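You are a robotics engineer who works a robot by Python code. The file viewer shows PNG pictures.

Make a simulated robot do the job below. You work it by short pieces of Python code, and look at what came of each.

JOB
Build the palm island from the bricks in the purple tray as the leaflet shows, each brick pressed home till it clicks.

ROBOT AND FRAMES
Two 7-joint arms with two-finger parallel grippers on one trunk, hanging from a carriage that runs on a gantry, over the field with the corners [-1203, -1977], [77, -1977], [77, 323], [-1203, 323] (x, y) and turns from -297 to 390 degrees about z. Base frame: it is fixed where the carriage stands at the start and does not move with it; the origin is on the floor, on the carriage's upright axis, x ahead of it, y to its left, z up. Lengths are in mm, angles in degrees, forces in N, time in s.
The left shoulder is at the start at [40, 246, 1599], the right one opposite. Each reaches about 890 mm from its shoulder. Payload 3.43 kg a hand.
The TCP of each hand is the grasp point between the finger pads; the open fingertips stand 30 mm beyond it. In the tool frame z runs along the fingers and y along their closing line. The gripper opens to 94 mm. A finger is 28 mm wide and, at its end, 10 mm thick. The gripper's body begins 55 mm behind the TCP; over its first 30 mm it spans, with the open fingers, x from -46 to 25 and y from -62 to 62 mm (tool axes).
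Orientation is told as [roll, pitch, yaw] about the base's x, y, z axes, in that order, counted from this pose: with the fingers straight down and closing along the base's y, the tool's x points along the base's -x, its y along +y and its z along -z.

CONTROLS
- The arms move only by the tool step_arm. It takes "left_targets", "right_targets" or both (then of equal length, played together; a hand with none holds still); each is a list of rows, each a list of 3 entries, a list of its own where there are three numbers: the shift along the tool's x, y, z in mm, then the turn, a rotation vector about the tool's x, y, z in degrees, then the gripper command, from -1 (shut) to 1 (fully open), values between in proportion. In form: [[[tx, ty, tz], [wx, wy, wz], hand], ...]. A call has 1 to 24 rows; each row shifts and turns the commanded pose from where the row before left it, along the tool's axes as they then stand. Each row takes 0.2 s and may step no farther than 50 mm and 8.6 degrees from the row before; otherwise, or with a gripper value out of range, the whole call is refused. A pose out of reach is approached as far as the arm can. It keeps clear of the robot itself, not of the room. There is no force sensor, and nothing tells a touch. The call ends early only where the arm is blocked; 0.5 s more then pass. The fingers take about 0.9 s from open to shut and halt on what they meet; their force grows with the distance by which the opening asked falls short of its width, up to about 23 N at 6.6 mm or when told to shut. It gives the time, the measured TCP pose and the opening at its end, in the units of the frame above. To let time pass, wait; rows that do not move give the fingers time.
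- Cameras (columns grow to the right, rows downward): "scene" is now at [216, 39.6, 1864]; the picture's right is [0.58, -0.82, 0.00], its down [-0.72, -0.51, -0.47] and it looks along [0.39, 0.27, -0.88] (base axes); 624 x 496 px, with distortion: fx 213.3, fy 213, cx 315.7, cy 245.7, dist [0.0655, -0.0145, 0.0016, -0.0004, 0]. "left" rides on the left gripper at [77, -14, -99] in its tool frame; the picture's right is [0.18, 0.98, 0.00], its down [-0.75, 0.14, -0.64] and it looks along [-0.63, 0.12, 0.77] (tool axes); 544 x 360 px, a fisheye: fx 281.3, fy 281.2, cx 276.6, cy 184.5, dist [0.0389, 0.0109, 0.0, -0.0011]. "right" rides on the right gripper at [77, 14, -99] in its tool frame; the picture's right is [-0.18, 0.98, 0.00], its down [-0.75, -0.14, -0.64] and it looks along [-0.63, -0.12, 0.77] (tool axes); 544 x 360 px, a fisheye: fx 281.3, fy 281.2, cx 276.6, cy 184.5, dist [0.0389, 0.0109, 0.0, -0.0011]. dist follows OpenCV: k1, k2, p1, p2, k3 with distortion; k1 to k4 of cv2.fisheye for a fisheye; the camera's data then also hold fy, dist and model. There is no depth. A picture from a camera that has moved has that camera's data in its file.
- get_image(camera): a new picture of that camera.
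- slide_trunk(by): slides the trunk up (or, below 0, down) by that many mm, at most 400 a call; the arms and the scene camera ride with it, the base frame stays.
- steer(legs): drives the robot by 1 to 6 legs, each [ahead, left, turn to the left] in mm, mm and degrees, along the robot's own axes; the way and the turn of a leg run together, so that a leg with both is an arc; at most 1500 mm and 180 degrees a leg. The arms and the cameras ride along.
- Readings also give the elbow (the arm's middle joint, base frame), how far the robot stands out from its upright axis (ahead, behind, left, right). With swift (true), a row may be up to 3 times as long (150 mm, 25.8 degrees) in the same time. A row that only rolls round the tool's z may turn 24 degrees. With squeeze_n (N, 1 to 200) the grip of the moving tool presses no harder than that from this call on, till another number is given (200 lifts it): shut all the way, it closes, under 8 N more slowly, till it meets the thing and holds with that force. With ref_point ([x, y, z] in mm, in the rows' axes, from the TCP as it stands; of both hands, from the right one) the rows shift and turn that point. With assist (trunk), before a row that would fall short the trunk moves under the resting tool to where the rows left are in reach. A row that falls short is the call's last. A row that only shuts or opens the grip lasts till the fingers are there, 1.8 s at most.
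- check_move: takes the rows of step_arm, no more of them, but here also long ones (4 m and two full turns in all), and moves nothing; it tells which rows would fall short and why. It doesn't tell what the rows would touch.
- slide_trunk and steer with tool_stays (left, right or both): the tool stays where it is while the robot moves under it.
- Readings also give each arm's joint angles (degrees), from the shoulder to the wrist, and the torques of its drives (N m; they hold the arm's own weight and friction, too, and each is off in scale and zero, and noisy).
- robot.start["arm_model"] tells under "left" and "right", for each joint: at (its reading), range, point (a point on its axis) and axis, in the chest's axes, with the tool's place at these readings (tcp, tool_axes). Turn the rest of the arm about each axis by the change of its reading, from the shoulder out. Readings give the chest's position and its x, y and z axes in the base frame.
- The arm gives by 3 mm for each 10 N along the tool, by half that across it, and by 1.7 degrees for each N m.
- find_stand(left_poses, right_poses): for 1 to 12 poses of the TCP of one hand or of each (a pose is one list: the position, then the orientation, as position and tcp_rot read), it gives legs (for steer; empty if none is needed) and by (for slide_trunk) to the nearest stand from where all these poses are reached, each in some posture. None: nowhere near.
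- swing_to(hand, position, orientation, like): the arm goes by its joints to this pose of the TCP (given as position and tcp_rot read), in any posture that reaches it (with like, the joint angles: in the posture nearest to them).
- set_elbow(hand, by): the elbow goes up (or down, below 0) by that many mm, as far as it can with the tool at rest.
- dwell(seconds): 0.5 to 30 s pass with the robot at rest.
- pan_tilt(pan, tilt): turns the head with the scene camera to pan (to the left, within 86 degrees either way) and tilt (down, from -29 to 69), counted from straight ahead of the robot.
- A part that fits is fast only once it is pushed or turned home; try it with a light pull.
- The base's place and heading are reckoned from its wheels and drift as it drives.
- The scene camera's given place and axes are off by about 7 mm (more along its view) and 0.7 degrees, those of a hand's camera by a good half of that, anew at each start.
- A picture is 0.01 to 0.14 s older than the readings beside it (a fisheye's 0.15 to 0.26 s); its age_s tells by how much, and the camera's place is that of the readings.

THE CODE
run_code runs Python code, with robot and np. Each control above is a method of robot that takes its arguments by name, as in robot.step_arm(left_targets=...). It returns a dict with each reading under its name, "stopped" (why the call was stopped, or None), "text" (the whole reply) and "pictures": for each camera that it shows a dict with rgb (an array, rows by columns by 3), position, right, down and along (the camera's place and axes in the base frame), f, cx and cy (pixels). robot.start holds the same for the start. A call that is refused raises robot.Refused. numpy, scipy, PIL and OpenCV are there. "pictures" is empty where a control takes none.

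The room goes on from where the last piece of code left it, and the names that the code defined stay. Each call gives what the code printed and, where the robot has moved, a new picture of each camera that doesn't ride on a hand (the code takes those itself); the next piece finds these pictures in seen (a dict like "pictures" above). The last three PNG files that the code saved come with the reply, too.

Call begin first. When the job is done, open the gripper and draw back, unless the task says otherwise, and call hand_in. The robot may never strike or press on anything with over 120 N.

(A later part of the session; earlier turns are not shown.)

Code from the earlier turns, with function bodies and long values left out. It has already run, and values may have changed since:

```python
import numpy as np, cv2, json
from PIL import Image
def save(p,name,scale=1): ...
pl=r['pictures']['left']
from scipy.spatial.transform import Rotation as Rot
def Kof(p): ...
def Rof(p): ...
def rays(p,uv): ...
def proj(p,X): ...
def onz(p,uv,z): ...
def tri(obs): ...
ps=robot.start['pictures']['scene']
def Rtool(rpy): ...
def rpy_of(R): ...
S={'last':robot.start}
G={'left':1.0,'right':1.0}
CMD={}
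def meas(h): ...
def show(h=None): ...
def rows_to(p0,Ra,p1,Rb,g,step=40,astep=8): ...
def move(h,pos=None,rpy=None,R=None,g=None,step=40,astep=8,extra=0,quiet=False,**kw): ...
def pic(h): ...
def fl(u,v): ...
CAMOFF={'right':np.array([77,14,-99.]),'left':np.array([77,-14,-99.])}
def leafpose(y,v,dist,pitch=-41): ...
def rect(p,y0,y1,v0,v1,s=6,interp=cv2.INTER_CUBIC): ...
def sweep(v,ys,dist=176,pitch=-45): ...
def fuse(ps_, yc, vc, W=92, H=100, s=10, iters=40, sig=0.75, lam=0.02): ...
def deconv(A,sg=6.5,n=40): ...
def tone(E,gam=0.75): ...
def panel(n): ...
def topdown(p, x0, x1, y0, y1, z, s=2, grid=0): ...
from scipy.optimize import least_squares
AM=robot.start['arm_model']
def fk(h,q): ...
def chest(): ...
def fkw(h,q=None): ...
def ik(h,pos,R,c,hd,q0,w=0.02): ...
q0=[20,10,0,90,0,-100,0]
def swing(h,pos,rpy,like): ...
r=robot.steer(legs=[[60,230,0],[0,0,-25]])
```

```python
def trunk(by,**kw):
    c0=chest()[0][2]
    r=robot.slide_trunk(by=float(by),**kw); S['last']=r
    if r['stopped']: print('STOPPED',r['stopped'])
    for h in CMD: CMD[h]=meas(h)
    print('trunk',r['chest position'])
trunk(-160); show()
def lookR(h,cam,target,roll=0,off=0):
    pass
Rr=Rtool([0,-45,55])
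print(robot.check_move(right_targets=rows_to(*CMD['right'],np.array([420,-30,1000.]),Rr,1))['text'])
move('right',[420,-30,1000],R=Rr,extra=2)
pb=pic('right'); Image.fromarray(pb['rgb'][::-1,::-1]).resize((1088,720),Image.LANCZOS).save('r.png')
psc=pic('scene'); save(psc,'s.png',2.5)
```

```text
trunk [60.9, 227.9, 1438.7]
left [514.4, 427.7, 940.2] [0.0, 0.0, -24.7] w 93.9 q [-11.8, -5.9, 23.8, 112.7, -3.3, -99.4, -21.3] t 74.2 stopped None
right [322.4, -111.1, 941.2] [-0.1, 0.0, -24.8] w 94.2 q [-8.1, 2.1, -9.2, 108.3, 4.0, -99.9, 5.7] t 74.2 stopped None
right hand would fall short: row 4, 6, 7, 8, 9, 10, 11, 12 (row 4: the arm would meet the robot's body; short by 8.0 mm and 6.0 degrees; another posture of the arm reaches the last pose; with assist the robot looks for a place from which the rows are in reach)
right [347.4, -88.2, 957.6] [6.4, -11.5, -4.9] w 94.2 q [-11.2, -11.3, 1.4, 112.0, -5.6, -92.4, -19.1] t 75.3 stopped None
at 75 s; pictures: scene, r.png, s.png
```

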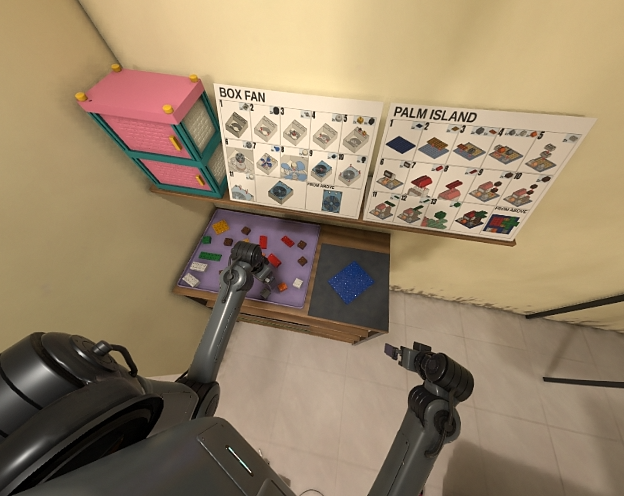

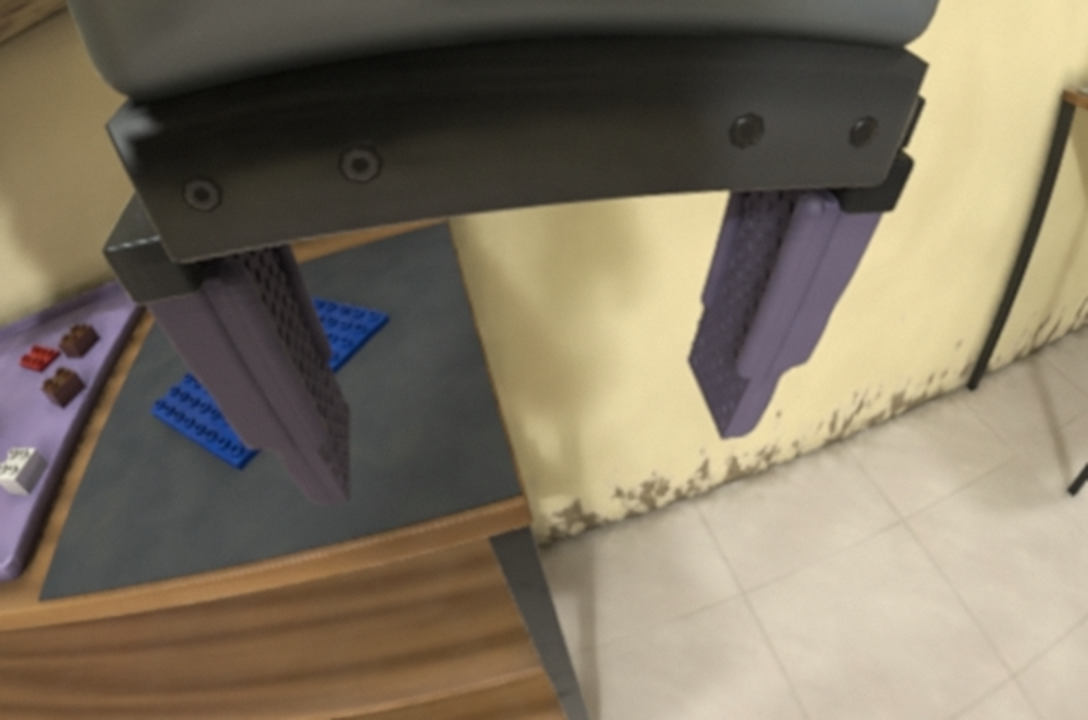

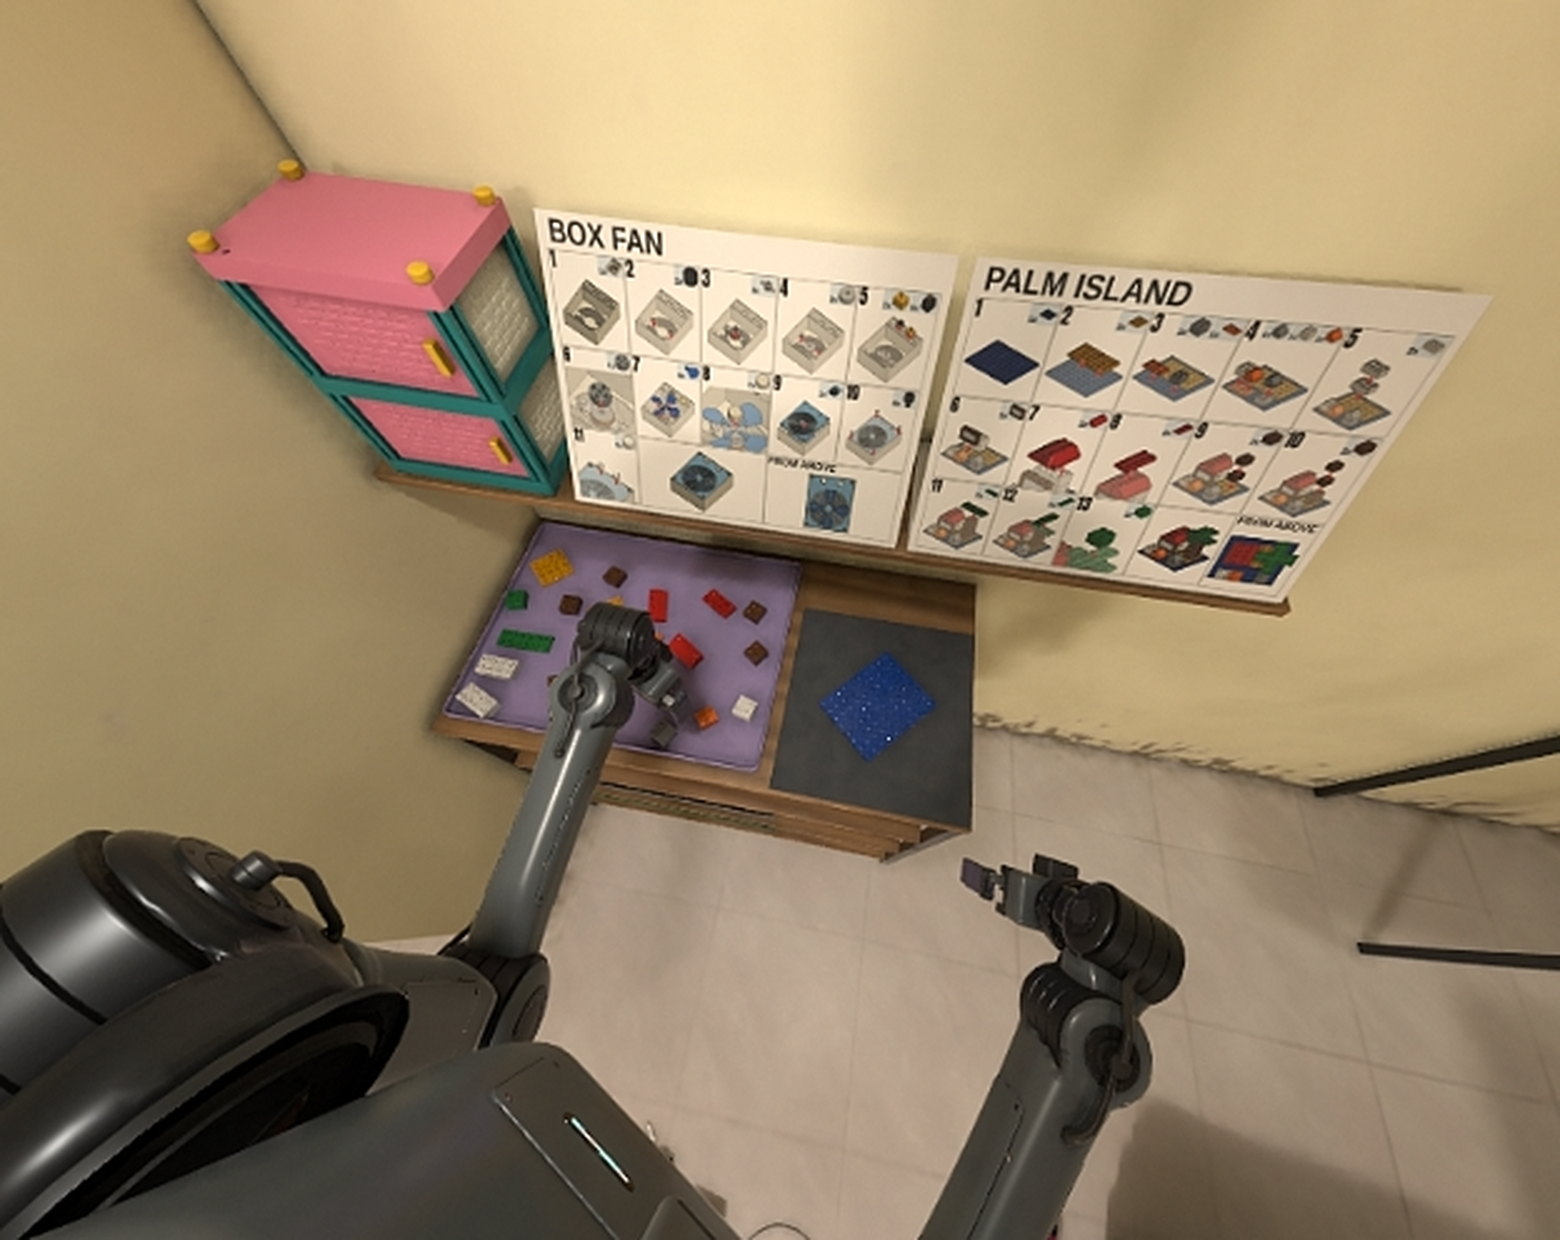

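```python
print(S['last']['text'][:400])
CMD['right']=meas('right')
def move(h,pos=None,rpy=None,R=None,g=None,step=40,astep=8,extra=0,quiet=False,check=True,**kw):
    p0,Ra=CMD[h]
    p1=p0 if pos is None else np.array(pos,float)
    Rb=R if R is not None else (Ra if rpy is None else Rtool(rpy))
    if g is not None: G[h]=g
    rows=rows_to(p0,Ra,p1,Rb,G[h],step,astep)+[[[0,0,0],[0,0,0],float(G[h])]]*extra
    big=np.linalg.norm(p1-p0)>15 or Rot.from_matrix(Ra.T@Rb).magnitude()>0.1
    if check and big and len(rows)<=24:
        t=robot.check_move(**{h+'_targets':rows})['text']
        if 'every row is in reach' not in t: raise RuntimeError('check: '+t)
    for i in range(0,len(rows),24):
        r=robot.step_arm(**{h+'_targets':rows[i:i+24]},**kw); S['last']=r
        if r['stopped'] or 'short' in r['text']:
            CMD[h]=meas(h); raise RuntimeError('STOPPED '+str(r['stopped'])+' | '+r['text'][:600])
    CMD[h]=(p1,Rb)
    if not quiet: show(h)
    return True
c,A=chest(); hd=S['last']['robot x, y, heading'][2]
for pos,rpy in [((420,-60,1000),(0,-50,50)),((480,-40,880),(0,-50,35))]:
    q,e,P=ik('right',pos,Rtool(rpy),c,hd,[0,30,0,100,0,-70,0]);print(q,e,P[3])
```

```text
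time: 75.3
left_position: [514.6, 428.4, 939.2]
left_tcp_rot: [0.0, 0.0, -24.7]
left_gripper_width: 93.9
left_joint angles: [-11.8, -5.9, 23.8, 112.5, -3.3, -99.3, -21.3]
left_joint torques: [5.78, 1.77, 0.06, 8.92, -0.06, -0.04, 0.01]
left_elbow: [150.8, 433.8, 1101.1]
right_position: [347.4, -88.2, 957.6]
right_tcp_rot: [6.4, -11.5, -4.9]
right_gripper_width: 94.2
right_joint angles: [-11.2, -11
[  9.8  27.2 -16.2  96.3 -70.1 -17.   22.2] 0.015464852011282353 [   7.5 -180.6 1143.1]
[  6.7   8.4 -10.6  73.2 -49.1 -25.3  -3.2] 0.014802904291661803 [  39.7  -81.7 1108.6]
at 75 s; pictures: none, as the robot has not moved
```

```python
print(S['last']['text'][400:])
swing('right',[420,-60,1000],[0,-50,50],[9.8,27.2,-16.2,96.3,-70.1,-17,22.2])
move('left',[540,200,940],[0,0,0],extra=2)
pb=pic('right'); Image.fromarray(pb['rgb'][::-1,::-1]).resize((1088,720),Image.LANCZOS).save('r.png')
pc=pic('left'); save(pc,'l.png',2)
```

```text
.3, 1.4, 112.0, -5.6, -92.4, -19.1]
right_joint torques: [8.78, -3.66, -2.22, 10.39, -0.37, 0.41, -0.04]
right_elbow: [-9.6, 60.7, 1106.2]
right hand out of reach, approached as far as the arm can: row 4 (row 4: the arm would meet the robot's body; short by 9.0 mm and 6.0 degrees)
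right joints allow a turn about the tool's z of: [250.0, 0.0]
trunk travel left (down, up): [-591.0, 190.0]
robot x, y, heading: [57.6, 229.7, -24.6]
stands out: [434.0, 94.0, 431.0, 314.0]
chest position: [60.7, 227.8, 1438.7]
chest axes: [[0.9091, -0.4166, -0.0001], [0.4166, 0.9091, -0.0001], [0.0001, 0.0001, 1.0]]
head pan, tilt: [35.3, 61.7]
right [419.8, -59.8, 999.7] [-0.1, -49.8, 50.1] w 94.2 q [10.1, 27.6, -16.4, 96.4, -70.3, -17.0, 22.6] t 77.7 stopped None
left [537.8, 199.2, 938.2] [0.3, -0.2, -0.1] w 93.9 q [3.9, 1.2, -14.3, 95.8, 11.2, -99.5, 27.6] t 79.6 stopped None
at 80 s; pictures: scene, r.png, l.png
```

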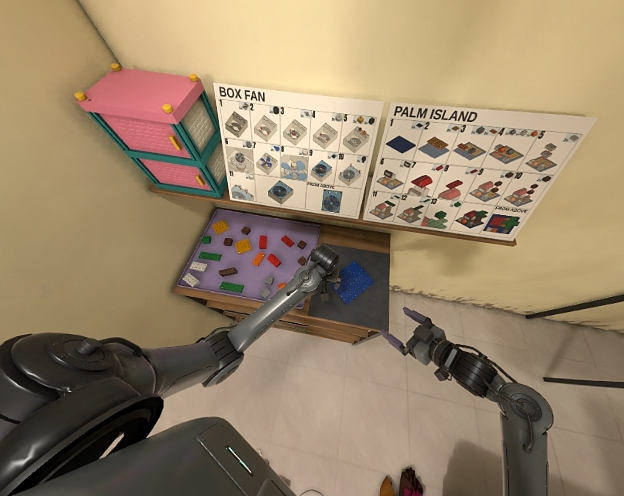

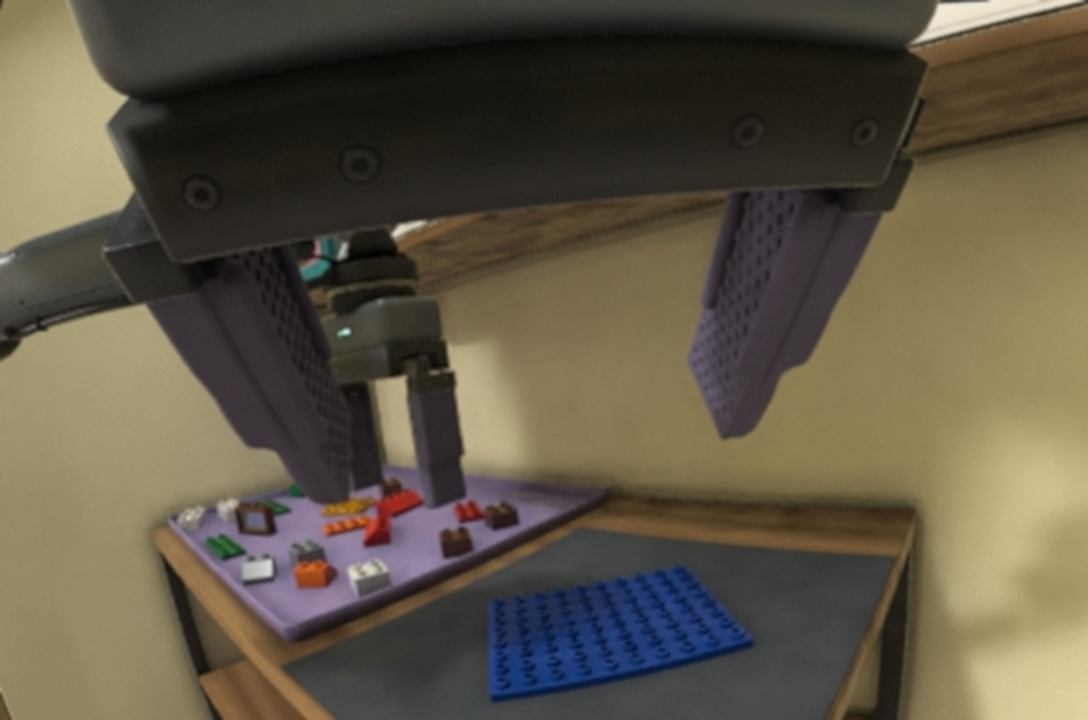

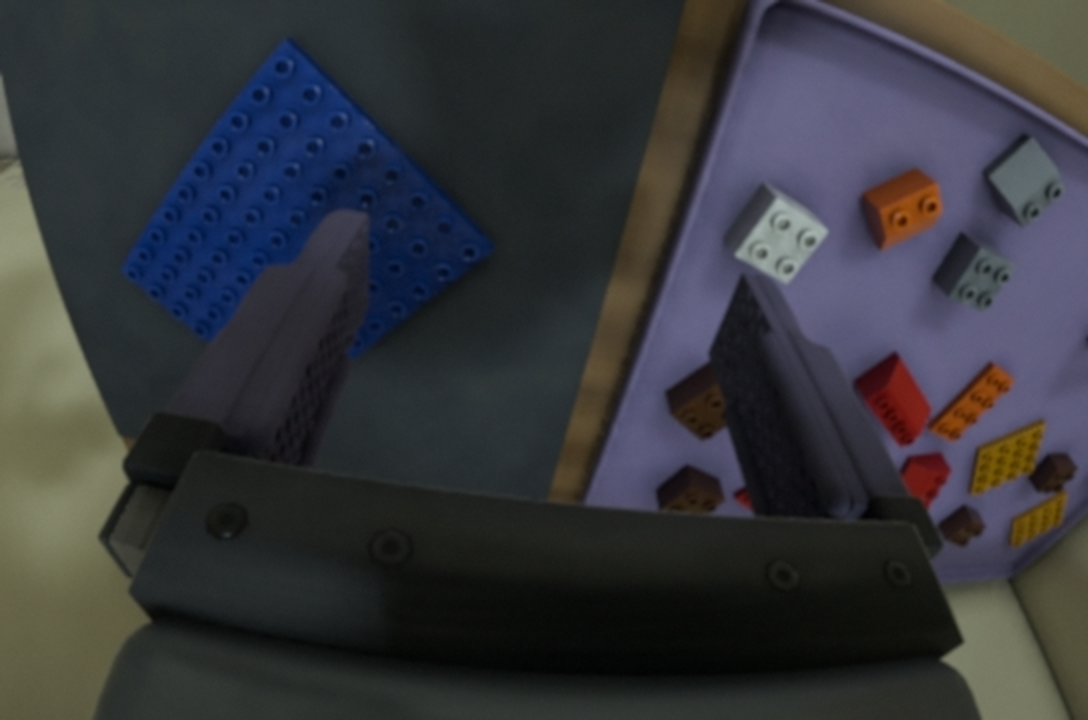

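```python
def onplane(p,uv,n,d):
    r=rays(p,uv);o=np.array(p['position']);n=np.array(n,float)
    return o+r*((d-o@n)/(r@n))[:,None]
print(onplane(pb,[fl(1087,33),fl(920,62),fl(1087,10),fl(920,42),fl(400,240)],[1,0,0],688))
print(onplane(pb,[fl(1087,122),fl(915,155),fl(600,232),fl(440,285)],[1,0,0],890))
move('right',[400,-60,1170],[0,-55,35],extra=2)
pd=pic('right'); Image.fromarray(pd['rgb'][::-1,::-1]).resize((1088,720),Image.LANCZOS).save('r.png')
print(fkw('left')[2][4:], np.array([543,359])*2-proj(pd,fkw('left')[2][4:])*2)
```

```text
[[ 688.  -251.8 1130.5]
 [ 688.  -150.2 1136.6]
 [ 688.  -256.6 1143.7]
 [ 688.  -153.8 1148.8]
 [ 688.   371.1 1139.2]]
[[ 890.  -286.  1124.3]
 [ 890.  -124.3 1125.5]
 [ 890.   242.7 1126.1]
 [ 890.   565.5 1116.4]]
right [398.5, -59.8, 1171.6] [0.4, -55.4, 34.8] w 94.2 q [9.9, 38.3, -9.6, 128.4, -69.5, -19.4, 61.2] t 81.1 stopped None
[[ 469.4  236.6 1115.9]
 [ 537.6  200.8 1128.4]
 [ 537.7  201.1 1073.4]] [[208.8 517.5]
 [315.4 481.4]
 [329.  557.5]]
at 81 s; pictures: scene, r.png
```

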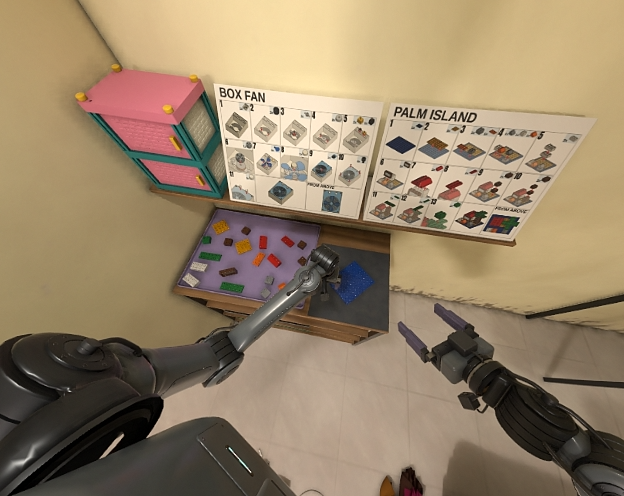

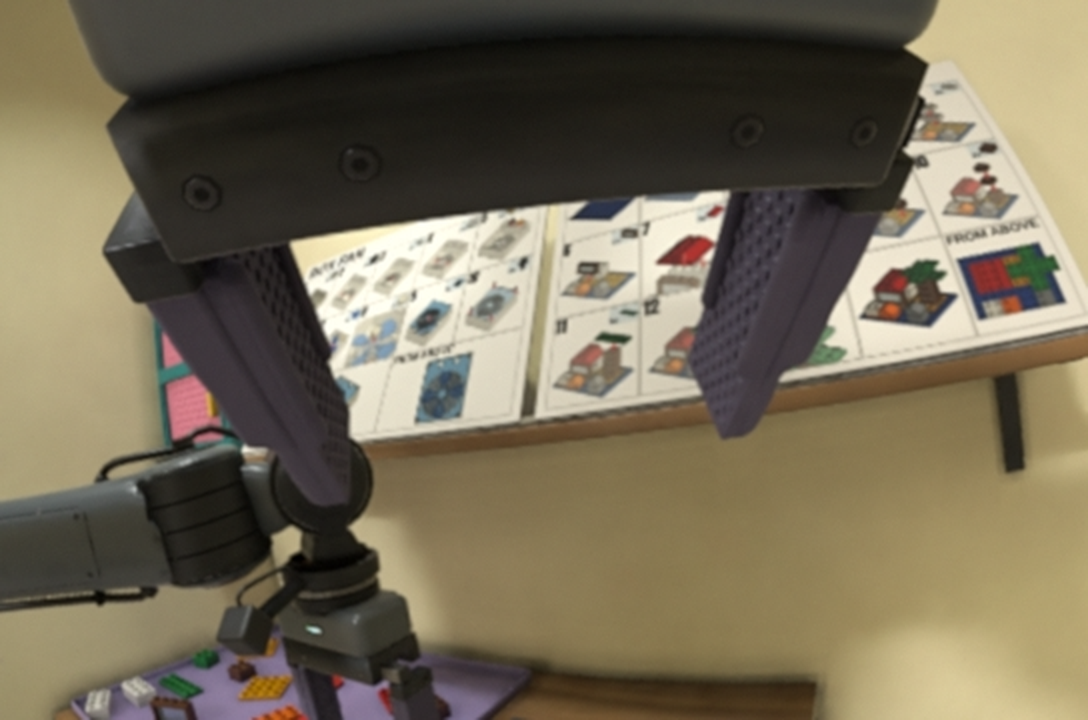

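```python
SHX,SHZ=683.,1121.
def shelf_clear(p,R):
    w=np.array(p)-190*R[:,2]
    dx=SHX-w[0]; dz=SHZ-w[2]
    # wrist as a cylinder-like body: 56 wide sideways, 42 up
    if dx>=56: return dx-56+0.
    if dz>=42: return dz-42+0.
    if dx>17 and dz>0: return np.hypot(dx-17,dz)-40
    return -1.
_move=move
def move(h,pos=None,rpy=None,R=None,**kw):
    p0,Ra=CMD[h]
    p1=p0 if pos is None else np.array(pos,float)
    Rb=R if R is not None else (Ra if rpy is None else Rtool(rpy))
    rv=Rot.from_matrix(Ra.T@Rb).as_rotvec()
    for t in np.linspace(0.05,1,20):
        p=p0+(p1-p0)*t;Rt=Ra@Rot.from_rotvec(rv*t).as_matrix()
        if p[1]>-400 and shelf_clear(p,Rt)<2: raise RuntimeError('shelf at %s'%p)
    return _move(h,p1,R=Rb,**kw)
move('right',[330,-150,1000],[0,-40,20])
PC=np.array([604,80,811.])
CAL=[]
def calview(rpy,d,a=24,side=0):
    R=Rtool(rpy); dirt=np.array([-np.sin(np.radians(a)),np.sin(np.radians(side)),np.cos(np.radians(a))]);dirt/=np.linalg.norm(dirt)
    cam=PC-R@dirt*d; return cam-R@CAMOFF['left'],R
plan=[([0,0,0],200,24,4),([0,0,-43],185,26,4),([0,0,-90],200,24,4),([0,0,-43],250,20,4),([0,-20,-43],200,28,4),([0,-20,0],200,28,4),([15,-10,0],200,24,4),([-15,-10,0],200,24,4),([0,-20,47],200,28,4),([0,0,47],185,26,4),([0,0,90],200,24,4),([0,0,47],250,20,4)]
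for rpy,d,a,s in plan:
    P,R=calview(rpy,d,a,s); print(rpy,P,round(shelf_clear(P,R)), (P+R@np.array([0,47,30]))[2].round(),(P+R@np.array([0,-47,30]))[2].round())
```

```text
right [329.0, -148.9, 1001.7] [0.2, -40.0, 19.7] w 94.2 q [-12.4, 41.5, -5.6, 116.8, -53.2, -28.3, 43.3] t 82.8 stopped None
[0, 0, 0] [599.8  80.1 894.3] 27 864.0 864.0
[0, 0, -43] [601.9  83.5 877.9] 25 848.0 848.0
[0, 0, -90] [604.1  84.2 894.3] 23 864.0 864.0
[0, 0, -43] [595.6  83.2 946.4] 31 916.0 916.0
[0, -20, -43] [573.3 108.7 877.8] 101 850.0 850.0
[0, -20, 0] [561.9  80.1 877.8] 130 850.0 850.0
[15, -10, 0] [585.9  58.5 889.5] 73 873.0 849.0
[-15, -10, 0] [586.  101.6 889.5] 73 849.0 873.0
[0, -20, 47] [575.3  49.3 877.8] 96 850.0 850.0
[0, 0, 47] [600.5  77.9 877.9] 26 848.0 848.0
[0, 0, 90] [603.9  75.8 894.3] 23 864.0 864.0
[0, 0, 47] [600.8  71.6 946.4] 26 916.0 916.0
at 83 s; pictures: scene
```

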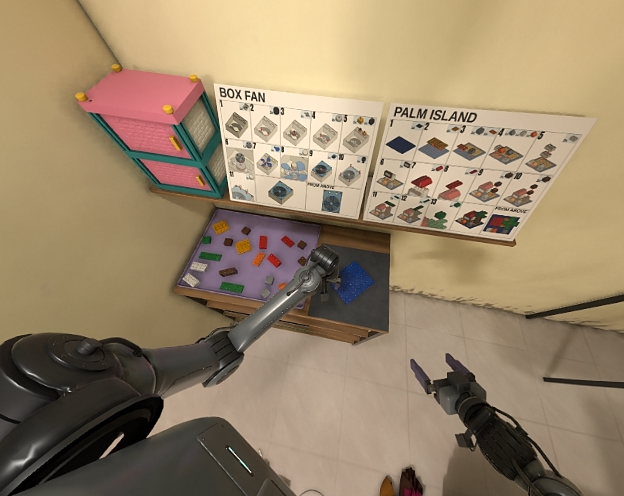

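```python
def rest(t=0.6):
    r=robot.dwell(seconds=t); S['last']=r
for rpy,d,a,s in plan:
    P,R=calview(rpy,d,a,s)
    try: move('left',P,R=R,extra=2,quiet=True)
    except RuntimeError as e: print(rpy,e); continue
    a0=meas('left'); rest(); p=pic('left'); CAL.append(p)
    off=p['Rt'].T@(p['position']-p['tcp'])
    print(rpy,'err',p['tcp']-P,np.round(Rot.from_matrix(p['Rt']@R.T).as_rotvec(degrees=True),2),'drift',p['tcp']-a0[0],'off',np.round(off,2).tolist(),np.round(p['Rt'].T@p['along'],4).tolist())
M=np.vstack([np.hstack([CAL[i+j]['rgb'] for j in range(3)]) for i in range(0,len(CAL)-2,3)]); save(M,'a.png')
save(CAL[1],'b.png',2.5)
```

```text
[0, 0, 0] err [0.2 0.7 0.2] [-0.1 -0.1 -0.1] drift [0. 0. 0.] off [76.21, -14.1, -97.51] [-0.6319, 0.1183, 0.766]
[0, 0, -43] err [-1.3  0.9  0.5] [ 0.1 -0.3 -0.1] drift [0.1 0.1 0.1] off [75.41, -12.96, -100.0] [-0.6319, 0.1149, 0.7664]
[0, 0, -90] err [ 0.1 -0.2  1.1] [-0.1 -0.2  0. ] drift [0.2 0.1 0. ] off [78.03, -14.05, -98.99] [-0.6297, 0.1175, 0.768]
[0, 0, -43] err [-0.4  0.3  0.4] [-0.1 -0.  -0.1] drift [ 0.2 -0.2  0. ] off [77.65, -13.01, -98.81] [-0.6312, 0.1209, 0.7661]
[0, -20, -43] err [-0.2  1.3  0.7] [0.1 0.1 0.1] drift [ 0.4 -0.1  0.3] off [75.79, -13.21, -98.69] [-0.6303, 0.1169, 0.7676]
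[0, -20, 0] err [-0.5  0.7  0.2] [-0.2 -0.2 -0.3] drift [ 0.3 -0.4  0.3] off [75.68, -13.72, -99.94] [-0.6313, 0.118, 0.7666]
[15, -10, 0] err [ 0.6  0.7 -0.8] [-0.1 -0.4  0.1] drift [-0.2  0.4 -0.4] off [76.74, -14.5, -101.23] [-0.6298, 0.116, 0.768]
[-15, -10, 0] err [ 0.  -0.7  0.5] [ 0.  -0.3  0.1] drift [ 0.  -0.1  0. ] off [76.36, -14.13, -98.97] [-0.6314, 0.1192, 0.7663]
[0, -20, 47] err [-0.5  1.3  0.5] [-0.2 -0.5  0. ] drift [ 0.   0.2 -0.1] off [77.3, -14.17, -99.07] [-0.6297, 0.1179, 0.7678]
[0, 0, 47] err [-0.1  1.4  0.1] [-0.3 -0.1 -0.1] drift [0.3 0.4 0.1] off [77.21, -17.28, -99.48] [-0.6335, 0.1187, 0.7646]
[0, 0, 90] err [-0.5  0.8  0.6] [ 0.1 -0.1 -0.1] drift [ 0.   0.1 -0.2] off [77.2, -14.81, -99.31] [-0.6297, 0.1175, 0.768]
[0, 0, 47] err [-0.4  0.6  0.6] [-0.2 -0.2  0.1] drift [-0.2  0.1 -0.4] off [77.18, -15.59, -99.82] [-0.6318, 0.12, 0.7658]
at 110 s; pictures: scene, a.png, b.png
```

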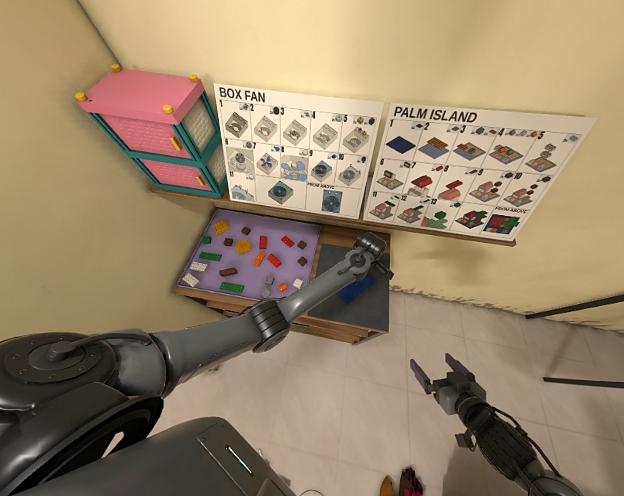

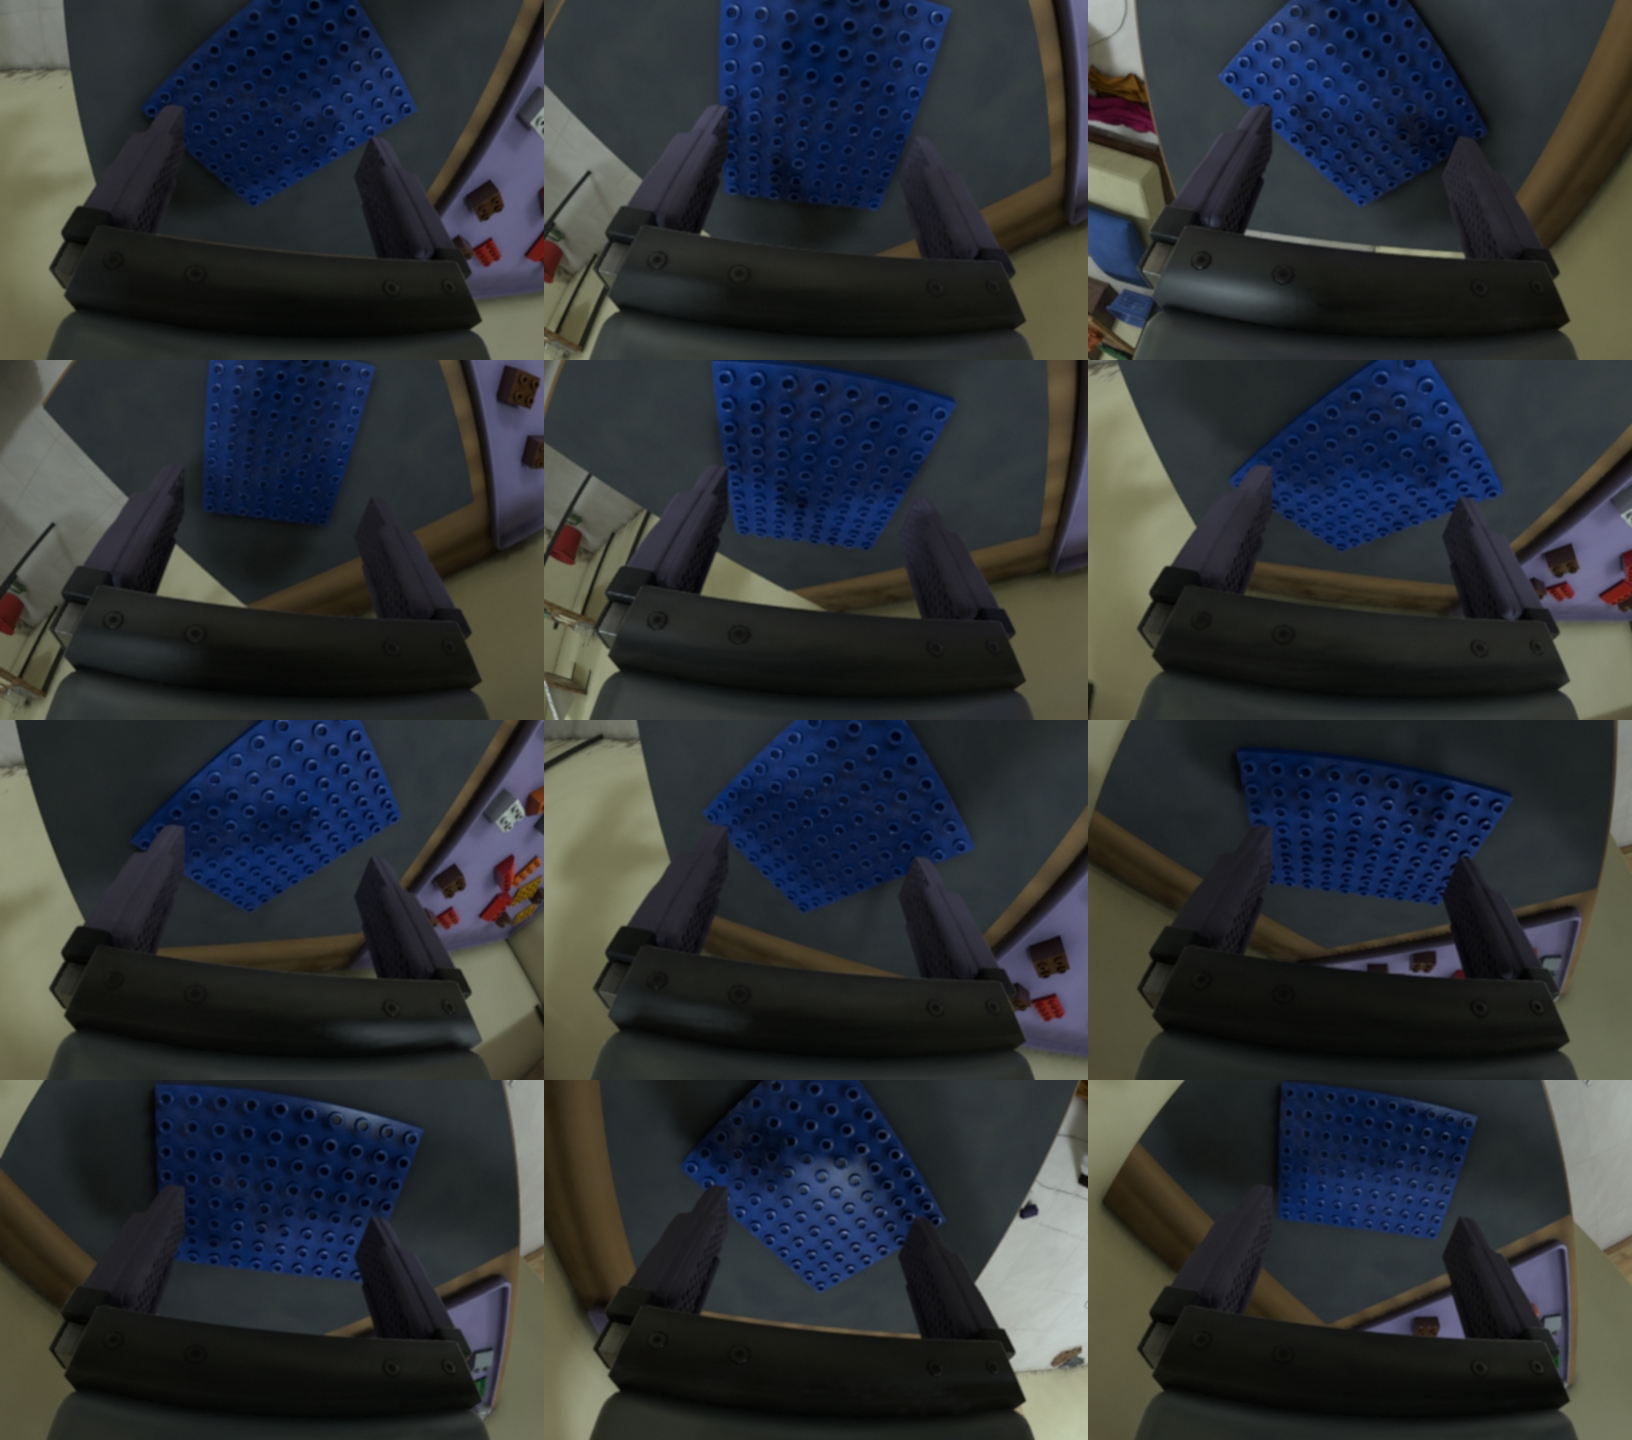

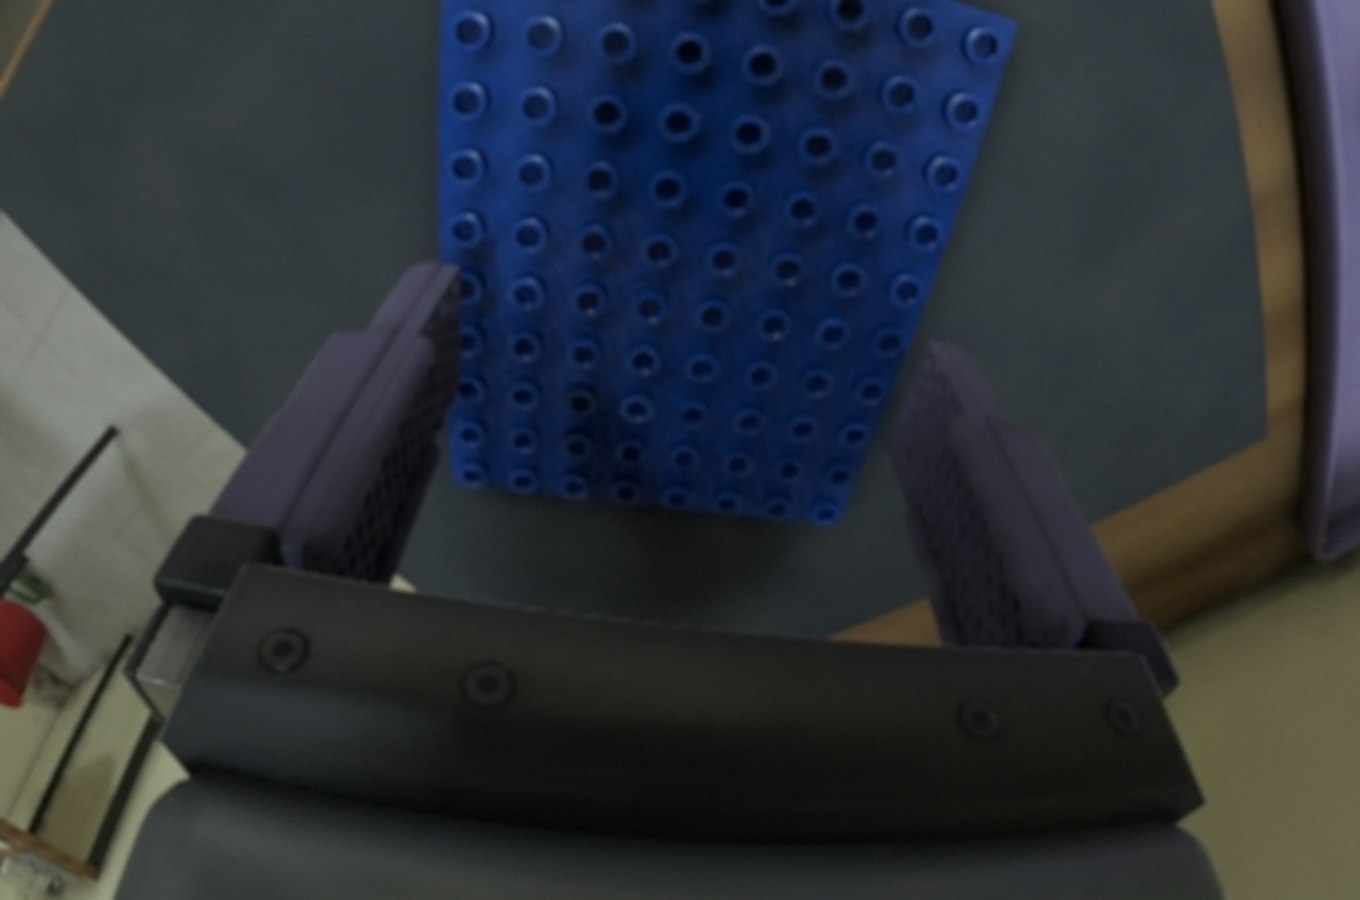

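```python
from scipy import ndimage as ndi
DIM=dict(P=16.0,ri=3.2,ro=4.7,hs=4.5,gap=0.1)
def T(t,R):
    M=np.eye(4);M[:3,:3]=R;M[:3,3]=t;return M
def Tz(x,y,z,yaw): return T([x,y,z],Rot.from_euler('z',yaw,degrees=True).as_matrix())
def app(M,X): return np.asarray(X,float)@M[:3,:3].T+M[:3,3]
def inv(M): return np.linalg.inv(M)
def dT(v): return T(v[:3],Rot.from_rotvec(np.radians(v[3:6])).as_matrix())
def v6(M): return np.r_[M[:3,3],Rot.from_matrix(M[:3,:3]).as_rotvec(degrees=True)]
def camT(p): return T(p['position'],Rof(p))
KF=np.array([0.0389,0.0109,0,-0.0011])
def pj(c):
    r=np.hypot(c[...,0],c[...,1]); th=np.arctan2(r,c[...,2]);t2=th*th
    s=th*(1+t2*(KF[0]+t2*(KF[1]+t2*(KF[2]+t2*KF[3]))))/np.maximum(r,1e-9)
    return np.stack([281.3*c[...,0]*s+276.6,281.2*c[...,1]*s+184.5],-1)
def samp(im,uv):
    sh=uv.shape[:-1]; u=uv.reshape(-1,2)
    if im.ndim==2: return ndi.map_coordinates(im,[u[:,1],u[:,0]],order=3,prefilter=False,mode='nearest').reshape(sh)
    return np.stack([samp(im[...,k],uv) for k in range(im.shape[2])],-1)
def spl(p):
    if 'spl' not in p: p['spl']=np.stack([ndi.spline_filter(p['rgb'][...,k].astype(float),3) for k in range(3)],-1)
    return p['spl']
def stud_offsets(p,Tco,C,rng=2.5,ri=None):
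    # Tco: object->camera. C: stud top centres (object frame). returns offsets in the object plane and scores
    ri=ri or DIM['ri']; s=0.25; L=rng+6
    g=np.arange(-L,L+1e-6,s); GX,GY=np.meshgrid(g,g)
    k=np.arange(-6,6+1e-6,s); KX,KY=np.meshgrid(k,k); rr=np.hypot(KX,KY)
    ker=(rr-ri)*np.exp(-(rr-ri)**2/(2*0.6**2)); ker-=np.exp(-(rr-ri)**2/(2*0.6**2))*ker.sum()/np.exp(-(rr-ri)**2/(2*0.6**2)).sum(); ker/=np.abs(ker).sum()/2
    lum=spl(p).sum(2); out=[]
    for c in C:
        X=np.stack([GX+c[0],GY+c[1],np.full_like(GX,c[2])],-1)
        im=np.log(np.maximum(samp(lum,pj(app(Tco,X))),0)+25).astype(np.float32)
        Rm=cv2.matchTemplate(im,ker.astype(np.float32),cv2.TM_CCORR)
        j,i=np.unravel_index(Rm.argmax(),Rm.shape); n=Rm.shape[0]
        if min(i,j)==0 or max(i,j)==n-1: out.append((0,0,0));continue
        di=0.5*(Rm[j,i-1]-Rm[j,i+1])/(Rm[j,i-1]-2*Rm[j,i]+Rm[j,i+1]);dj=0.5*(Rm[j-1,i]-Rm[j+1,i])/(Rm[j-1,i]-2*Rm[j,i]+Rm[j+1,i])
        out.append(((i+di-(n-1)/2)*s,(j+dj-(n-1)/2)*s,Rm[j,i]))
    return np.array(out)
FM={'left':np.ones((360,544),np.uint8)}
cv2.fillPoly(FM['left'],[(np.array([(0,720),(60,420),(240,255),(325,200),(378,205),(378,330),(325,455),(740,505),(700,355),(738,262),(790,275),(950,490),(1087,720)])/2).astype(np.int32)],0)
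def inmask(m,uv,r=0):
    ok=(uv[...,0]>r+1)&(uv[...,0]<542-r)&(uv[...,1]>r+1)&(uv[...,1]<358-r)
    mm=cv2.erode(m,np.ones((2*r+1,2*r+1),np.uint8)) if r else m
    return ok&(mm[np.clip(uv[...,1].round().astype(int),0,359),np.clip(uv[...,0].round().astype(int),0,543)]>0)
BS=np.array([[(i+.5-5)*16,(j+.5-4)*16,4.5] for i in range(10) for j in range(8)])
save(np.hstack([topdown(CAL[i],480,730,-45,205,815,2,50) for i in (3,11,4)]),'a.png')
```

```text
at 110 s; pictures: a.png
```

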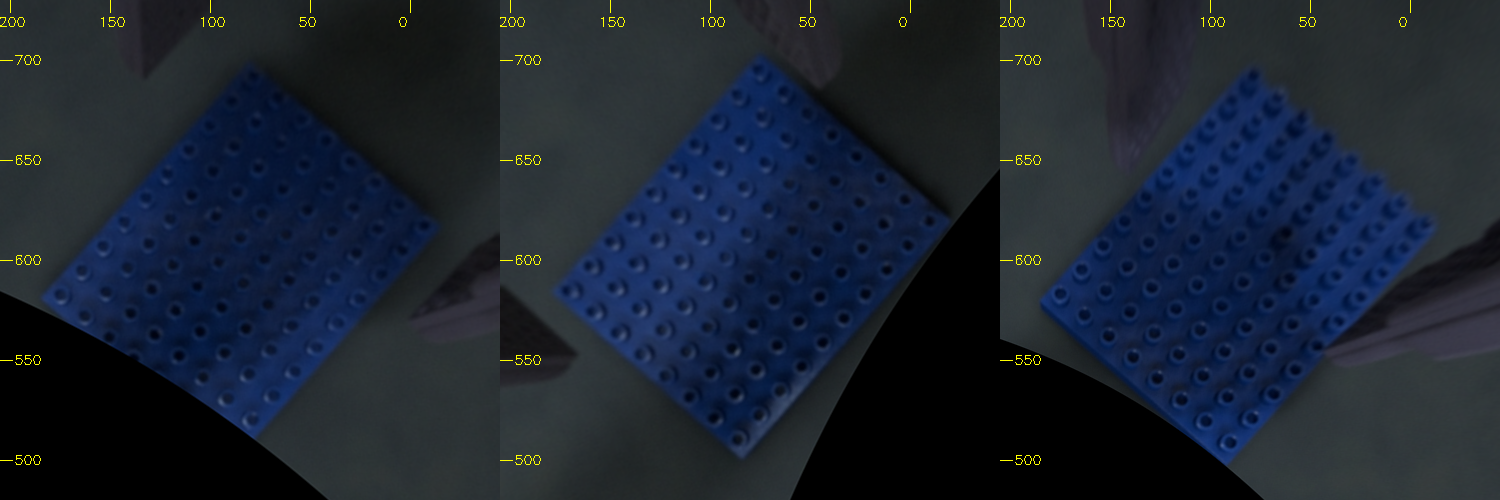

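```python
def fit_studs(p,Tco,C,mask,iters=(5,2.5,1.5),ri=None,minsc=0.05):
    for it,rng in enumerate(iters):
        uv=pj(app(Tco,C)); ok=inmask(mask,uv,9); c=C[ok]
        o=stud_offsets(p,Tco,c,rng,ri); g=o[:,2]>minsc
        obs=pj(app(Tco,c+np.c_[o[:,:2],np.zeros(len(o))]))[g]; c=c[g]; w=np.clip(o[g,2]/0.25,0.2,1)[:,None]
        s=least_squares(lambda v:((pj(app(Tco@dT(v),c))-obs)*w).ravel(),np.zeros(6),loss='cauchy',f_scale=0.4 if it else 1.5)
        Tco=Tco@dT(s.x)
    res=pj(app(Tco,c))-obs
    return Tco,c,obs,w,res,o[g,2]
TB0=Tz(602,79,810,-41)
FITS=[]
for p in CAL:
    Tco,c,obs,w,res,sc=fit_studs(p,inv(camT(p))@TB0,BS,FM['left'],ri=2.9)
    FITS.append((Tco,c,obs,w)); print(len(c),'rms px',np.round(np.median(np.linalg.norm(res,axis=1)),2),'score',np.round(np.median(sc),2),np.round(v6(camT(p)@Tco),2).tolist())
def draw(p,uv,scale=3,col=(255,255,0),im=None,gain=1.8):
    if im is None: im=np.clip(cv2.resize(p['rgb'],None,fx=scale,fy=scale,interpolation=cv2.INTER_CUBIC)*gain,0,255).astype(np.uint8)
    for u in uv: cv2.circle(im,tuple(((u+.5)*scale*16-8).round().astype(int).tolist()),16,col,-1,cv2.LINE_AA,4)
    return im
a=np.linspace(0,2*np.pi,12,endpoint=False)
ring=np.c_[np.cos(a),np.sin(a),0*a]
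save(draw(CAL[4],pj(app(FITS[4][0],(BS[:,None]+ring*4.7).reshape(-1,3))),4)[:800,550:1750],'a.png')
```

```text
65 rms px 0.17 score 0.36 [600.18, 82.94, 812.33, -0.51, -0.36, -41.42]
65 rms px 0.15 score 0.39 [600.12, 83.77, 814.29, -0.65, 0.09, -41.52]
66 rms px 0.15 score 0.4 [600.86, 86.62, 812.95, -0.17, 0.59, -41.39]
72 rms px 0.16 score 0.23 [599.16, 84.81, 813.7, -0.57, 0.69, -41.42]
74 rms px 0.14 score 0.31 [599.48, 85.24, 812.11, -0.65, 0.08, -41.59]
65 rms px 0.15 score 0.29 [598.23, 82.19, 813.21, -0.52, -0.48, -41.75]
67 rms px 0.13 score 0.33 [599.41, 80.51, 812.9, -0.44, -0.53, -41.69]
67 rms px 0.11 score 0.31 [599.12, 82.87, 813.3, -0.6, -0.42, -41.49]
64 rms px 0.16 score 0.4 [599.42, 79.14, 811.56, -0.1, -0.79, -41.7]
61 rms px 0.14 score 0.43 [603.5, 80.19, 812.63, 0.02, -0.6, -41.43]
66 rms px 0.18 score 0.37 [603.82, 81.41, 813.17, 0.42, -0.33, -41.51]
77 rms px 0.17 score 0.27 [602.09, 80.3, 813.37, 0.22, -0.43, -41.34]
at 110 s; pictures: a.png
```

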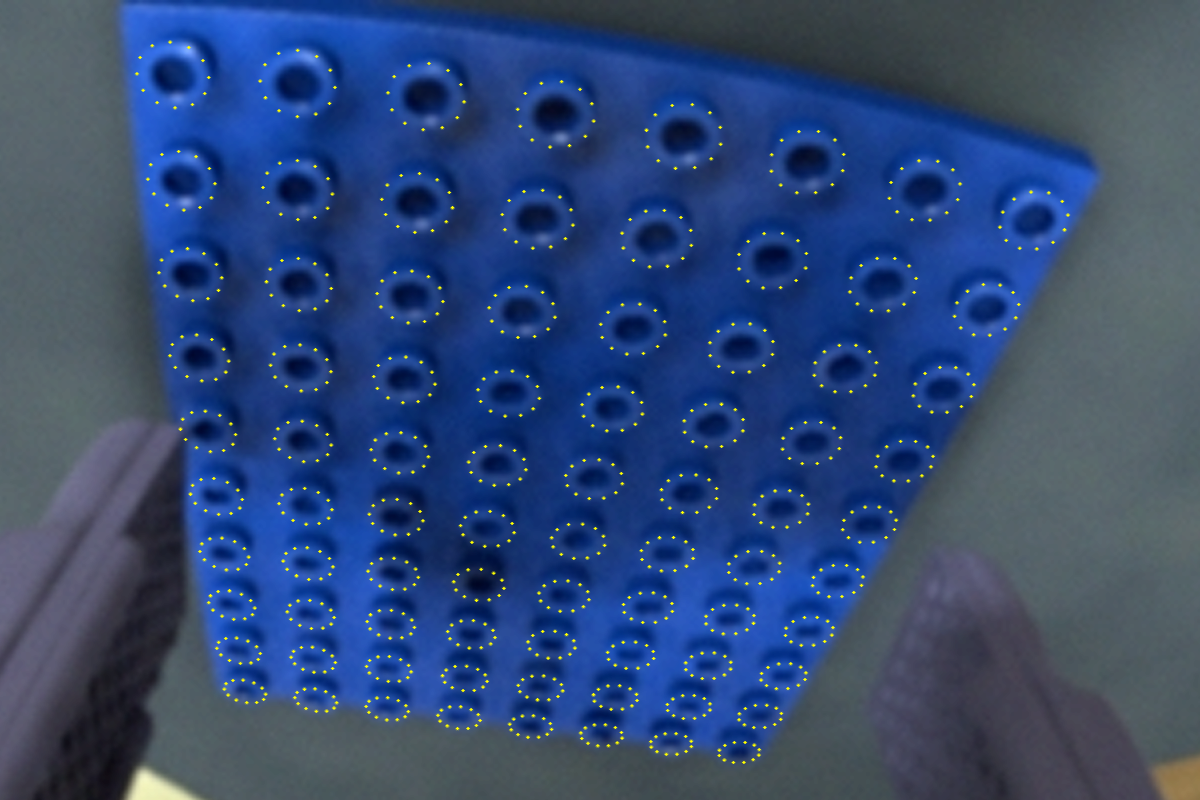

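```python
np.set_printoptions(precision=2,suppress=True,linewidth=150)
CN={'left':T([77,-14,-99],Rof(dict(right=[0.1828,0.9832,0],down=[-0.7538,0.1397,-0.6421],along=[-0.6312,0.1179,0.7666]))),
    'right':T([77,14,-99],Rof(dict(right=[-0.1828,0.9832,0],down=[-0.7538,-0.1397,-0.6421],along=[-0.6312,-0.1179,0.7666])))}
src={'cmd':[T(*calview(*pl_)) for pl_ in plan],'read':[T(p['tcp'],p['Rt']) for p in CAL],'cam':[camT(p)@inv(CN['left']) for p in CAL]}
def handeye(Ts,fits,h,TB,free_scale=True):
    def res(x):
        X=CN[h]@dT(x[:6]);B=TB@dT(np.r_[x[6:9],0,0,x[9]]);sc=1+(x[10]/100 if free_scale else 0);o=[]
        for Tt,F in zip(Ts,fits):
            Tco=F[0].copy();Tco[:3,3]*=sc
            Tv=B@inv(Tco)@inv(X)  # tool pose by vision
            o.append(np.r_[Tt[:3,3]-Tv[:3,3],Rot.from_matrix(Tt[:3,:3]@Tv[:3,:3].T).as_rotvec(degrees=True)])
        return np.array(o)
    s=least_squares(lambda x:np.r_[(res(x)*[1,1,1,5,5,5]).ravel(),x[10]*1e-3],np.zeros(11))
    return s.x,res(s.x)
for k in src:
    for fs in (True,False):
        x,r=handeye(src[k],FITS,'left',Tz(602,82,812,-41.5),fs);print(k,x,'\n  rms',r.std(0))
    print(r)
```

```text
cmd [-0.95 -2.02  6.03 -0.04  0.34  0.33 -0.45  0.64 -5.45 -0.05  0.1 ] 
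  rms [0.41 0.51 0.57 0.2  0.18 0.11]
cmd [-0.95 -2.08  6.23 -0.04  0.34  0.33 -0.45  0.64 -5.46 -0.05  0.  ] 
  rms [0.4  0.51 0.57 0.2  0.18 0.11]
[[-0.68  0.58  0.94  0.    0.06  0.1 ]
 [-0.   -0.1   0.13 -0.15  0.2   0.09]
 [-0.11  0.22 -0.63  0.1   0.22 -0.01]
 [ 0.98 -0.62  0.88  0.24  0.6  -0.07]
 [ 0.02 -0.6  -0.07 -0.22 -0.18 -0.05]
 [-0.15 -0.49  0.14 -0.02 -0.01  0.18]
 [-0.06  0.93  0.27  0.11  0.03 -0.19]
 [-0.45  0.41  0.46 -0.23  0.16 -0.12]
 [-0.08 -0.65 -0.19  0.16  0.08 -0.08]
 [ 0.02  0.29 -0.84  0.24  0.1   0.07]
 [ 0.54  0.34 -0.24  0.24  0.12  0.11]
 [-0.03 -0.29 -0.83  0.45  0.12 -0.07]]
read [-0.48 -1.16  4.27  0.06  0.18  0.63 -1.24  0.84 -4.36 -0.39  0.66] 
  rms [0.55 0.59 0.59 0.11 0.21 0.06]
read [-0.49 -1.57  5.62  0.06  0.18  0.63 -1.21  0.84 -4.43 -0.39  0.  ] 
  rms [0.55 0.6  0.6  0.11 0.21 0.06]
[[-0.27  0.75  0.81 -0.04  0.07  0.01]
 [-0.95  0.37  0.29  0.12 -0.03  0.01]
 [ 0.56 -0.37  0.14  0.11 -0.04  0.01]
 [ 0.92 -0.77  0.96  0.22  0.64 -0.15]
 [-0.12  0.19  0.15  0.04 -0.13  0.11]
 [-0.65 -0.55 -0.14 -0.04 -0.09 -0.04]
 [ 0.78  0.79 -0.94  0.12 -0.18 -0.03]
 [-0.37 -0.79  0.53 -0.12 -0.11 -0.01]
 [-0.27 -0.39 -0.17  0.01 -0.2   0.01]
 [ 0.16  0.95 -1.08 -0.09  0.07 -0.02]
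 [ 0.39  0.25  0.03  0.23  0.07  0.03]
 [-0.18 -0.43 -0.55  0.2   0.02  0.04]]
cam [-0.36 -1.37  5.94  0.05  0.14  0.73 -0.22  1.54 -4.56 -0.41  0.24] 
  rms [0.68 0.52 0.62 0.12 0.18 0.06]
cam [-0.36 -1.52  6.43  0.05  0.14  0.73 -0.2   1.54 -4.59 -0.41  0.  ] 
  rms [0.68 0.52 0.63 0.12 0.18 0.06]
[[-0.05  1.02 -1.03 -0.04  0.    0.03]
 [ 0.04 -0.4   0.9  -0.04  0.04 -0.07]
 [-0.59  0.44 -0.46  0.21  0.04  0.06]
 [ 0.7   0.55  0.42  0.24  0.56  0.03]
 [ 0.6  -0.35 -0.08  0.04 -0.05  0.07]
 [-0.23  0.04  1.    0.04 -0.1  -0.08]
 [-0.05  0.01  0.59  0.03 -0.06 -0.08]
 [-0.3  -0.6   0.31 -0.06 -0.14  0.04]
 [-1.3  -0.04 -0.61 -0.02 -0.08 -0.03]
 [ 1.57 -0.48 -0.76  0.07 -0.05  0.01]
 [-0.15  0.55 -0.24  0.11  0.11 -0.06]
 [-0.24 -0.73 -0.05  0.32  0.04  0.11]]
at 110 s; pictures: none, as the robot has not moved
```

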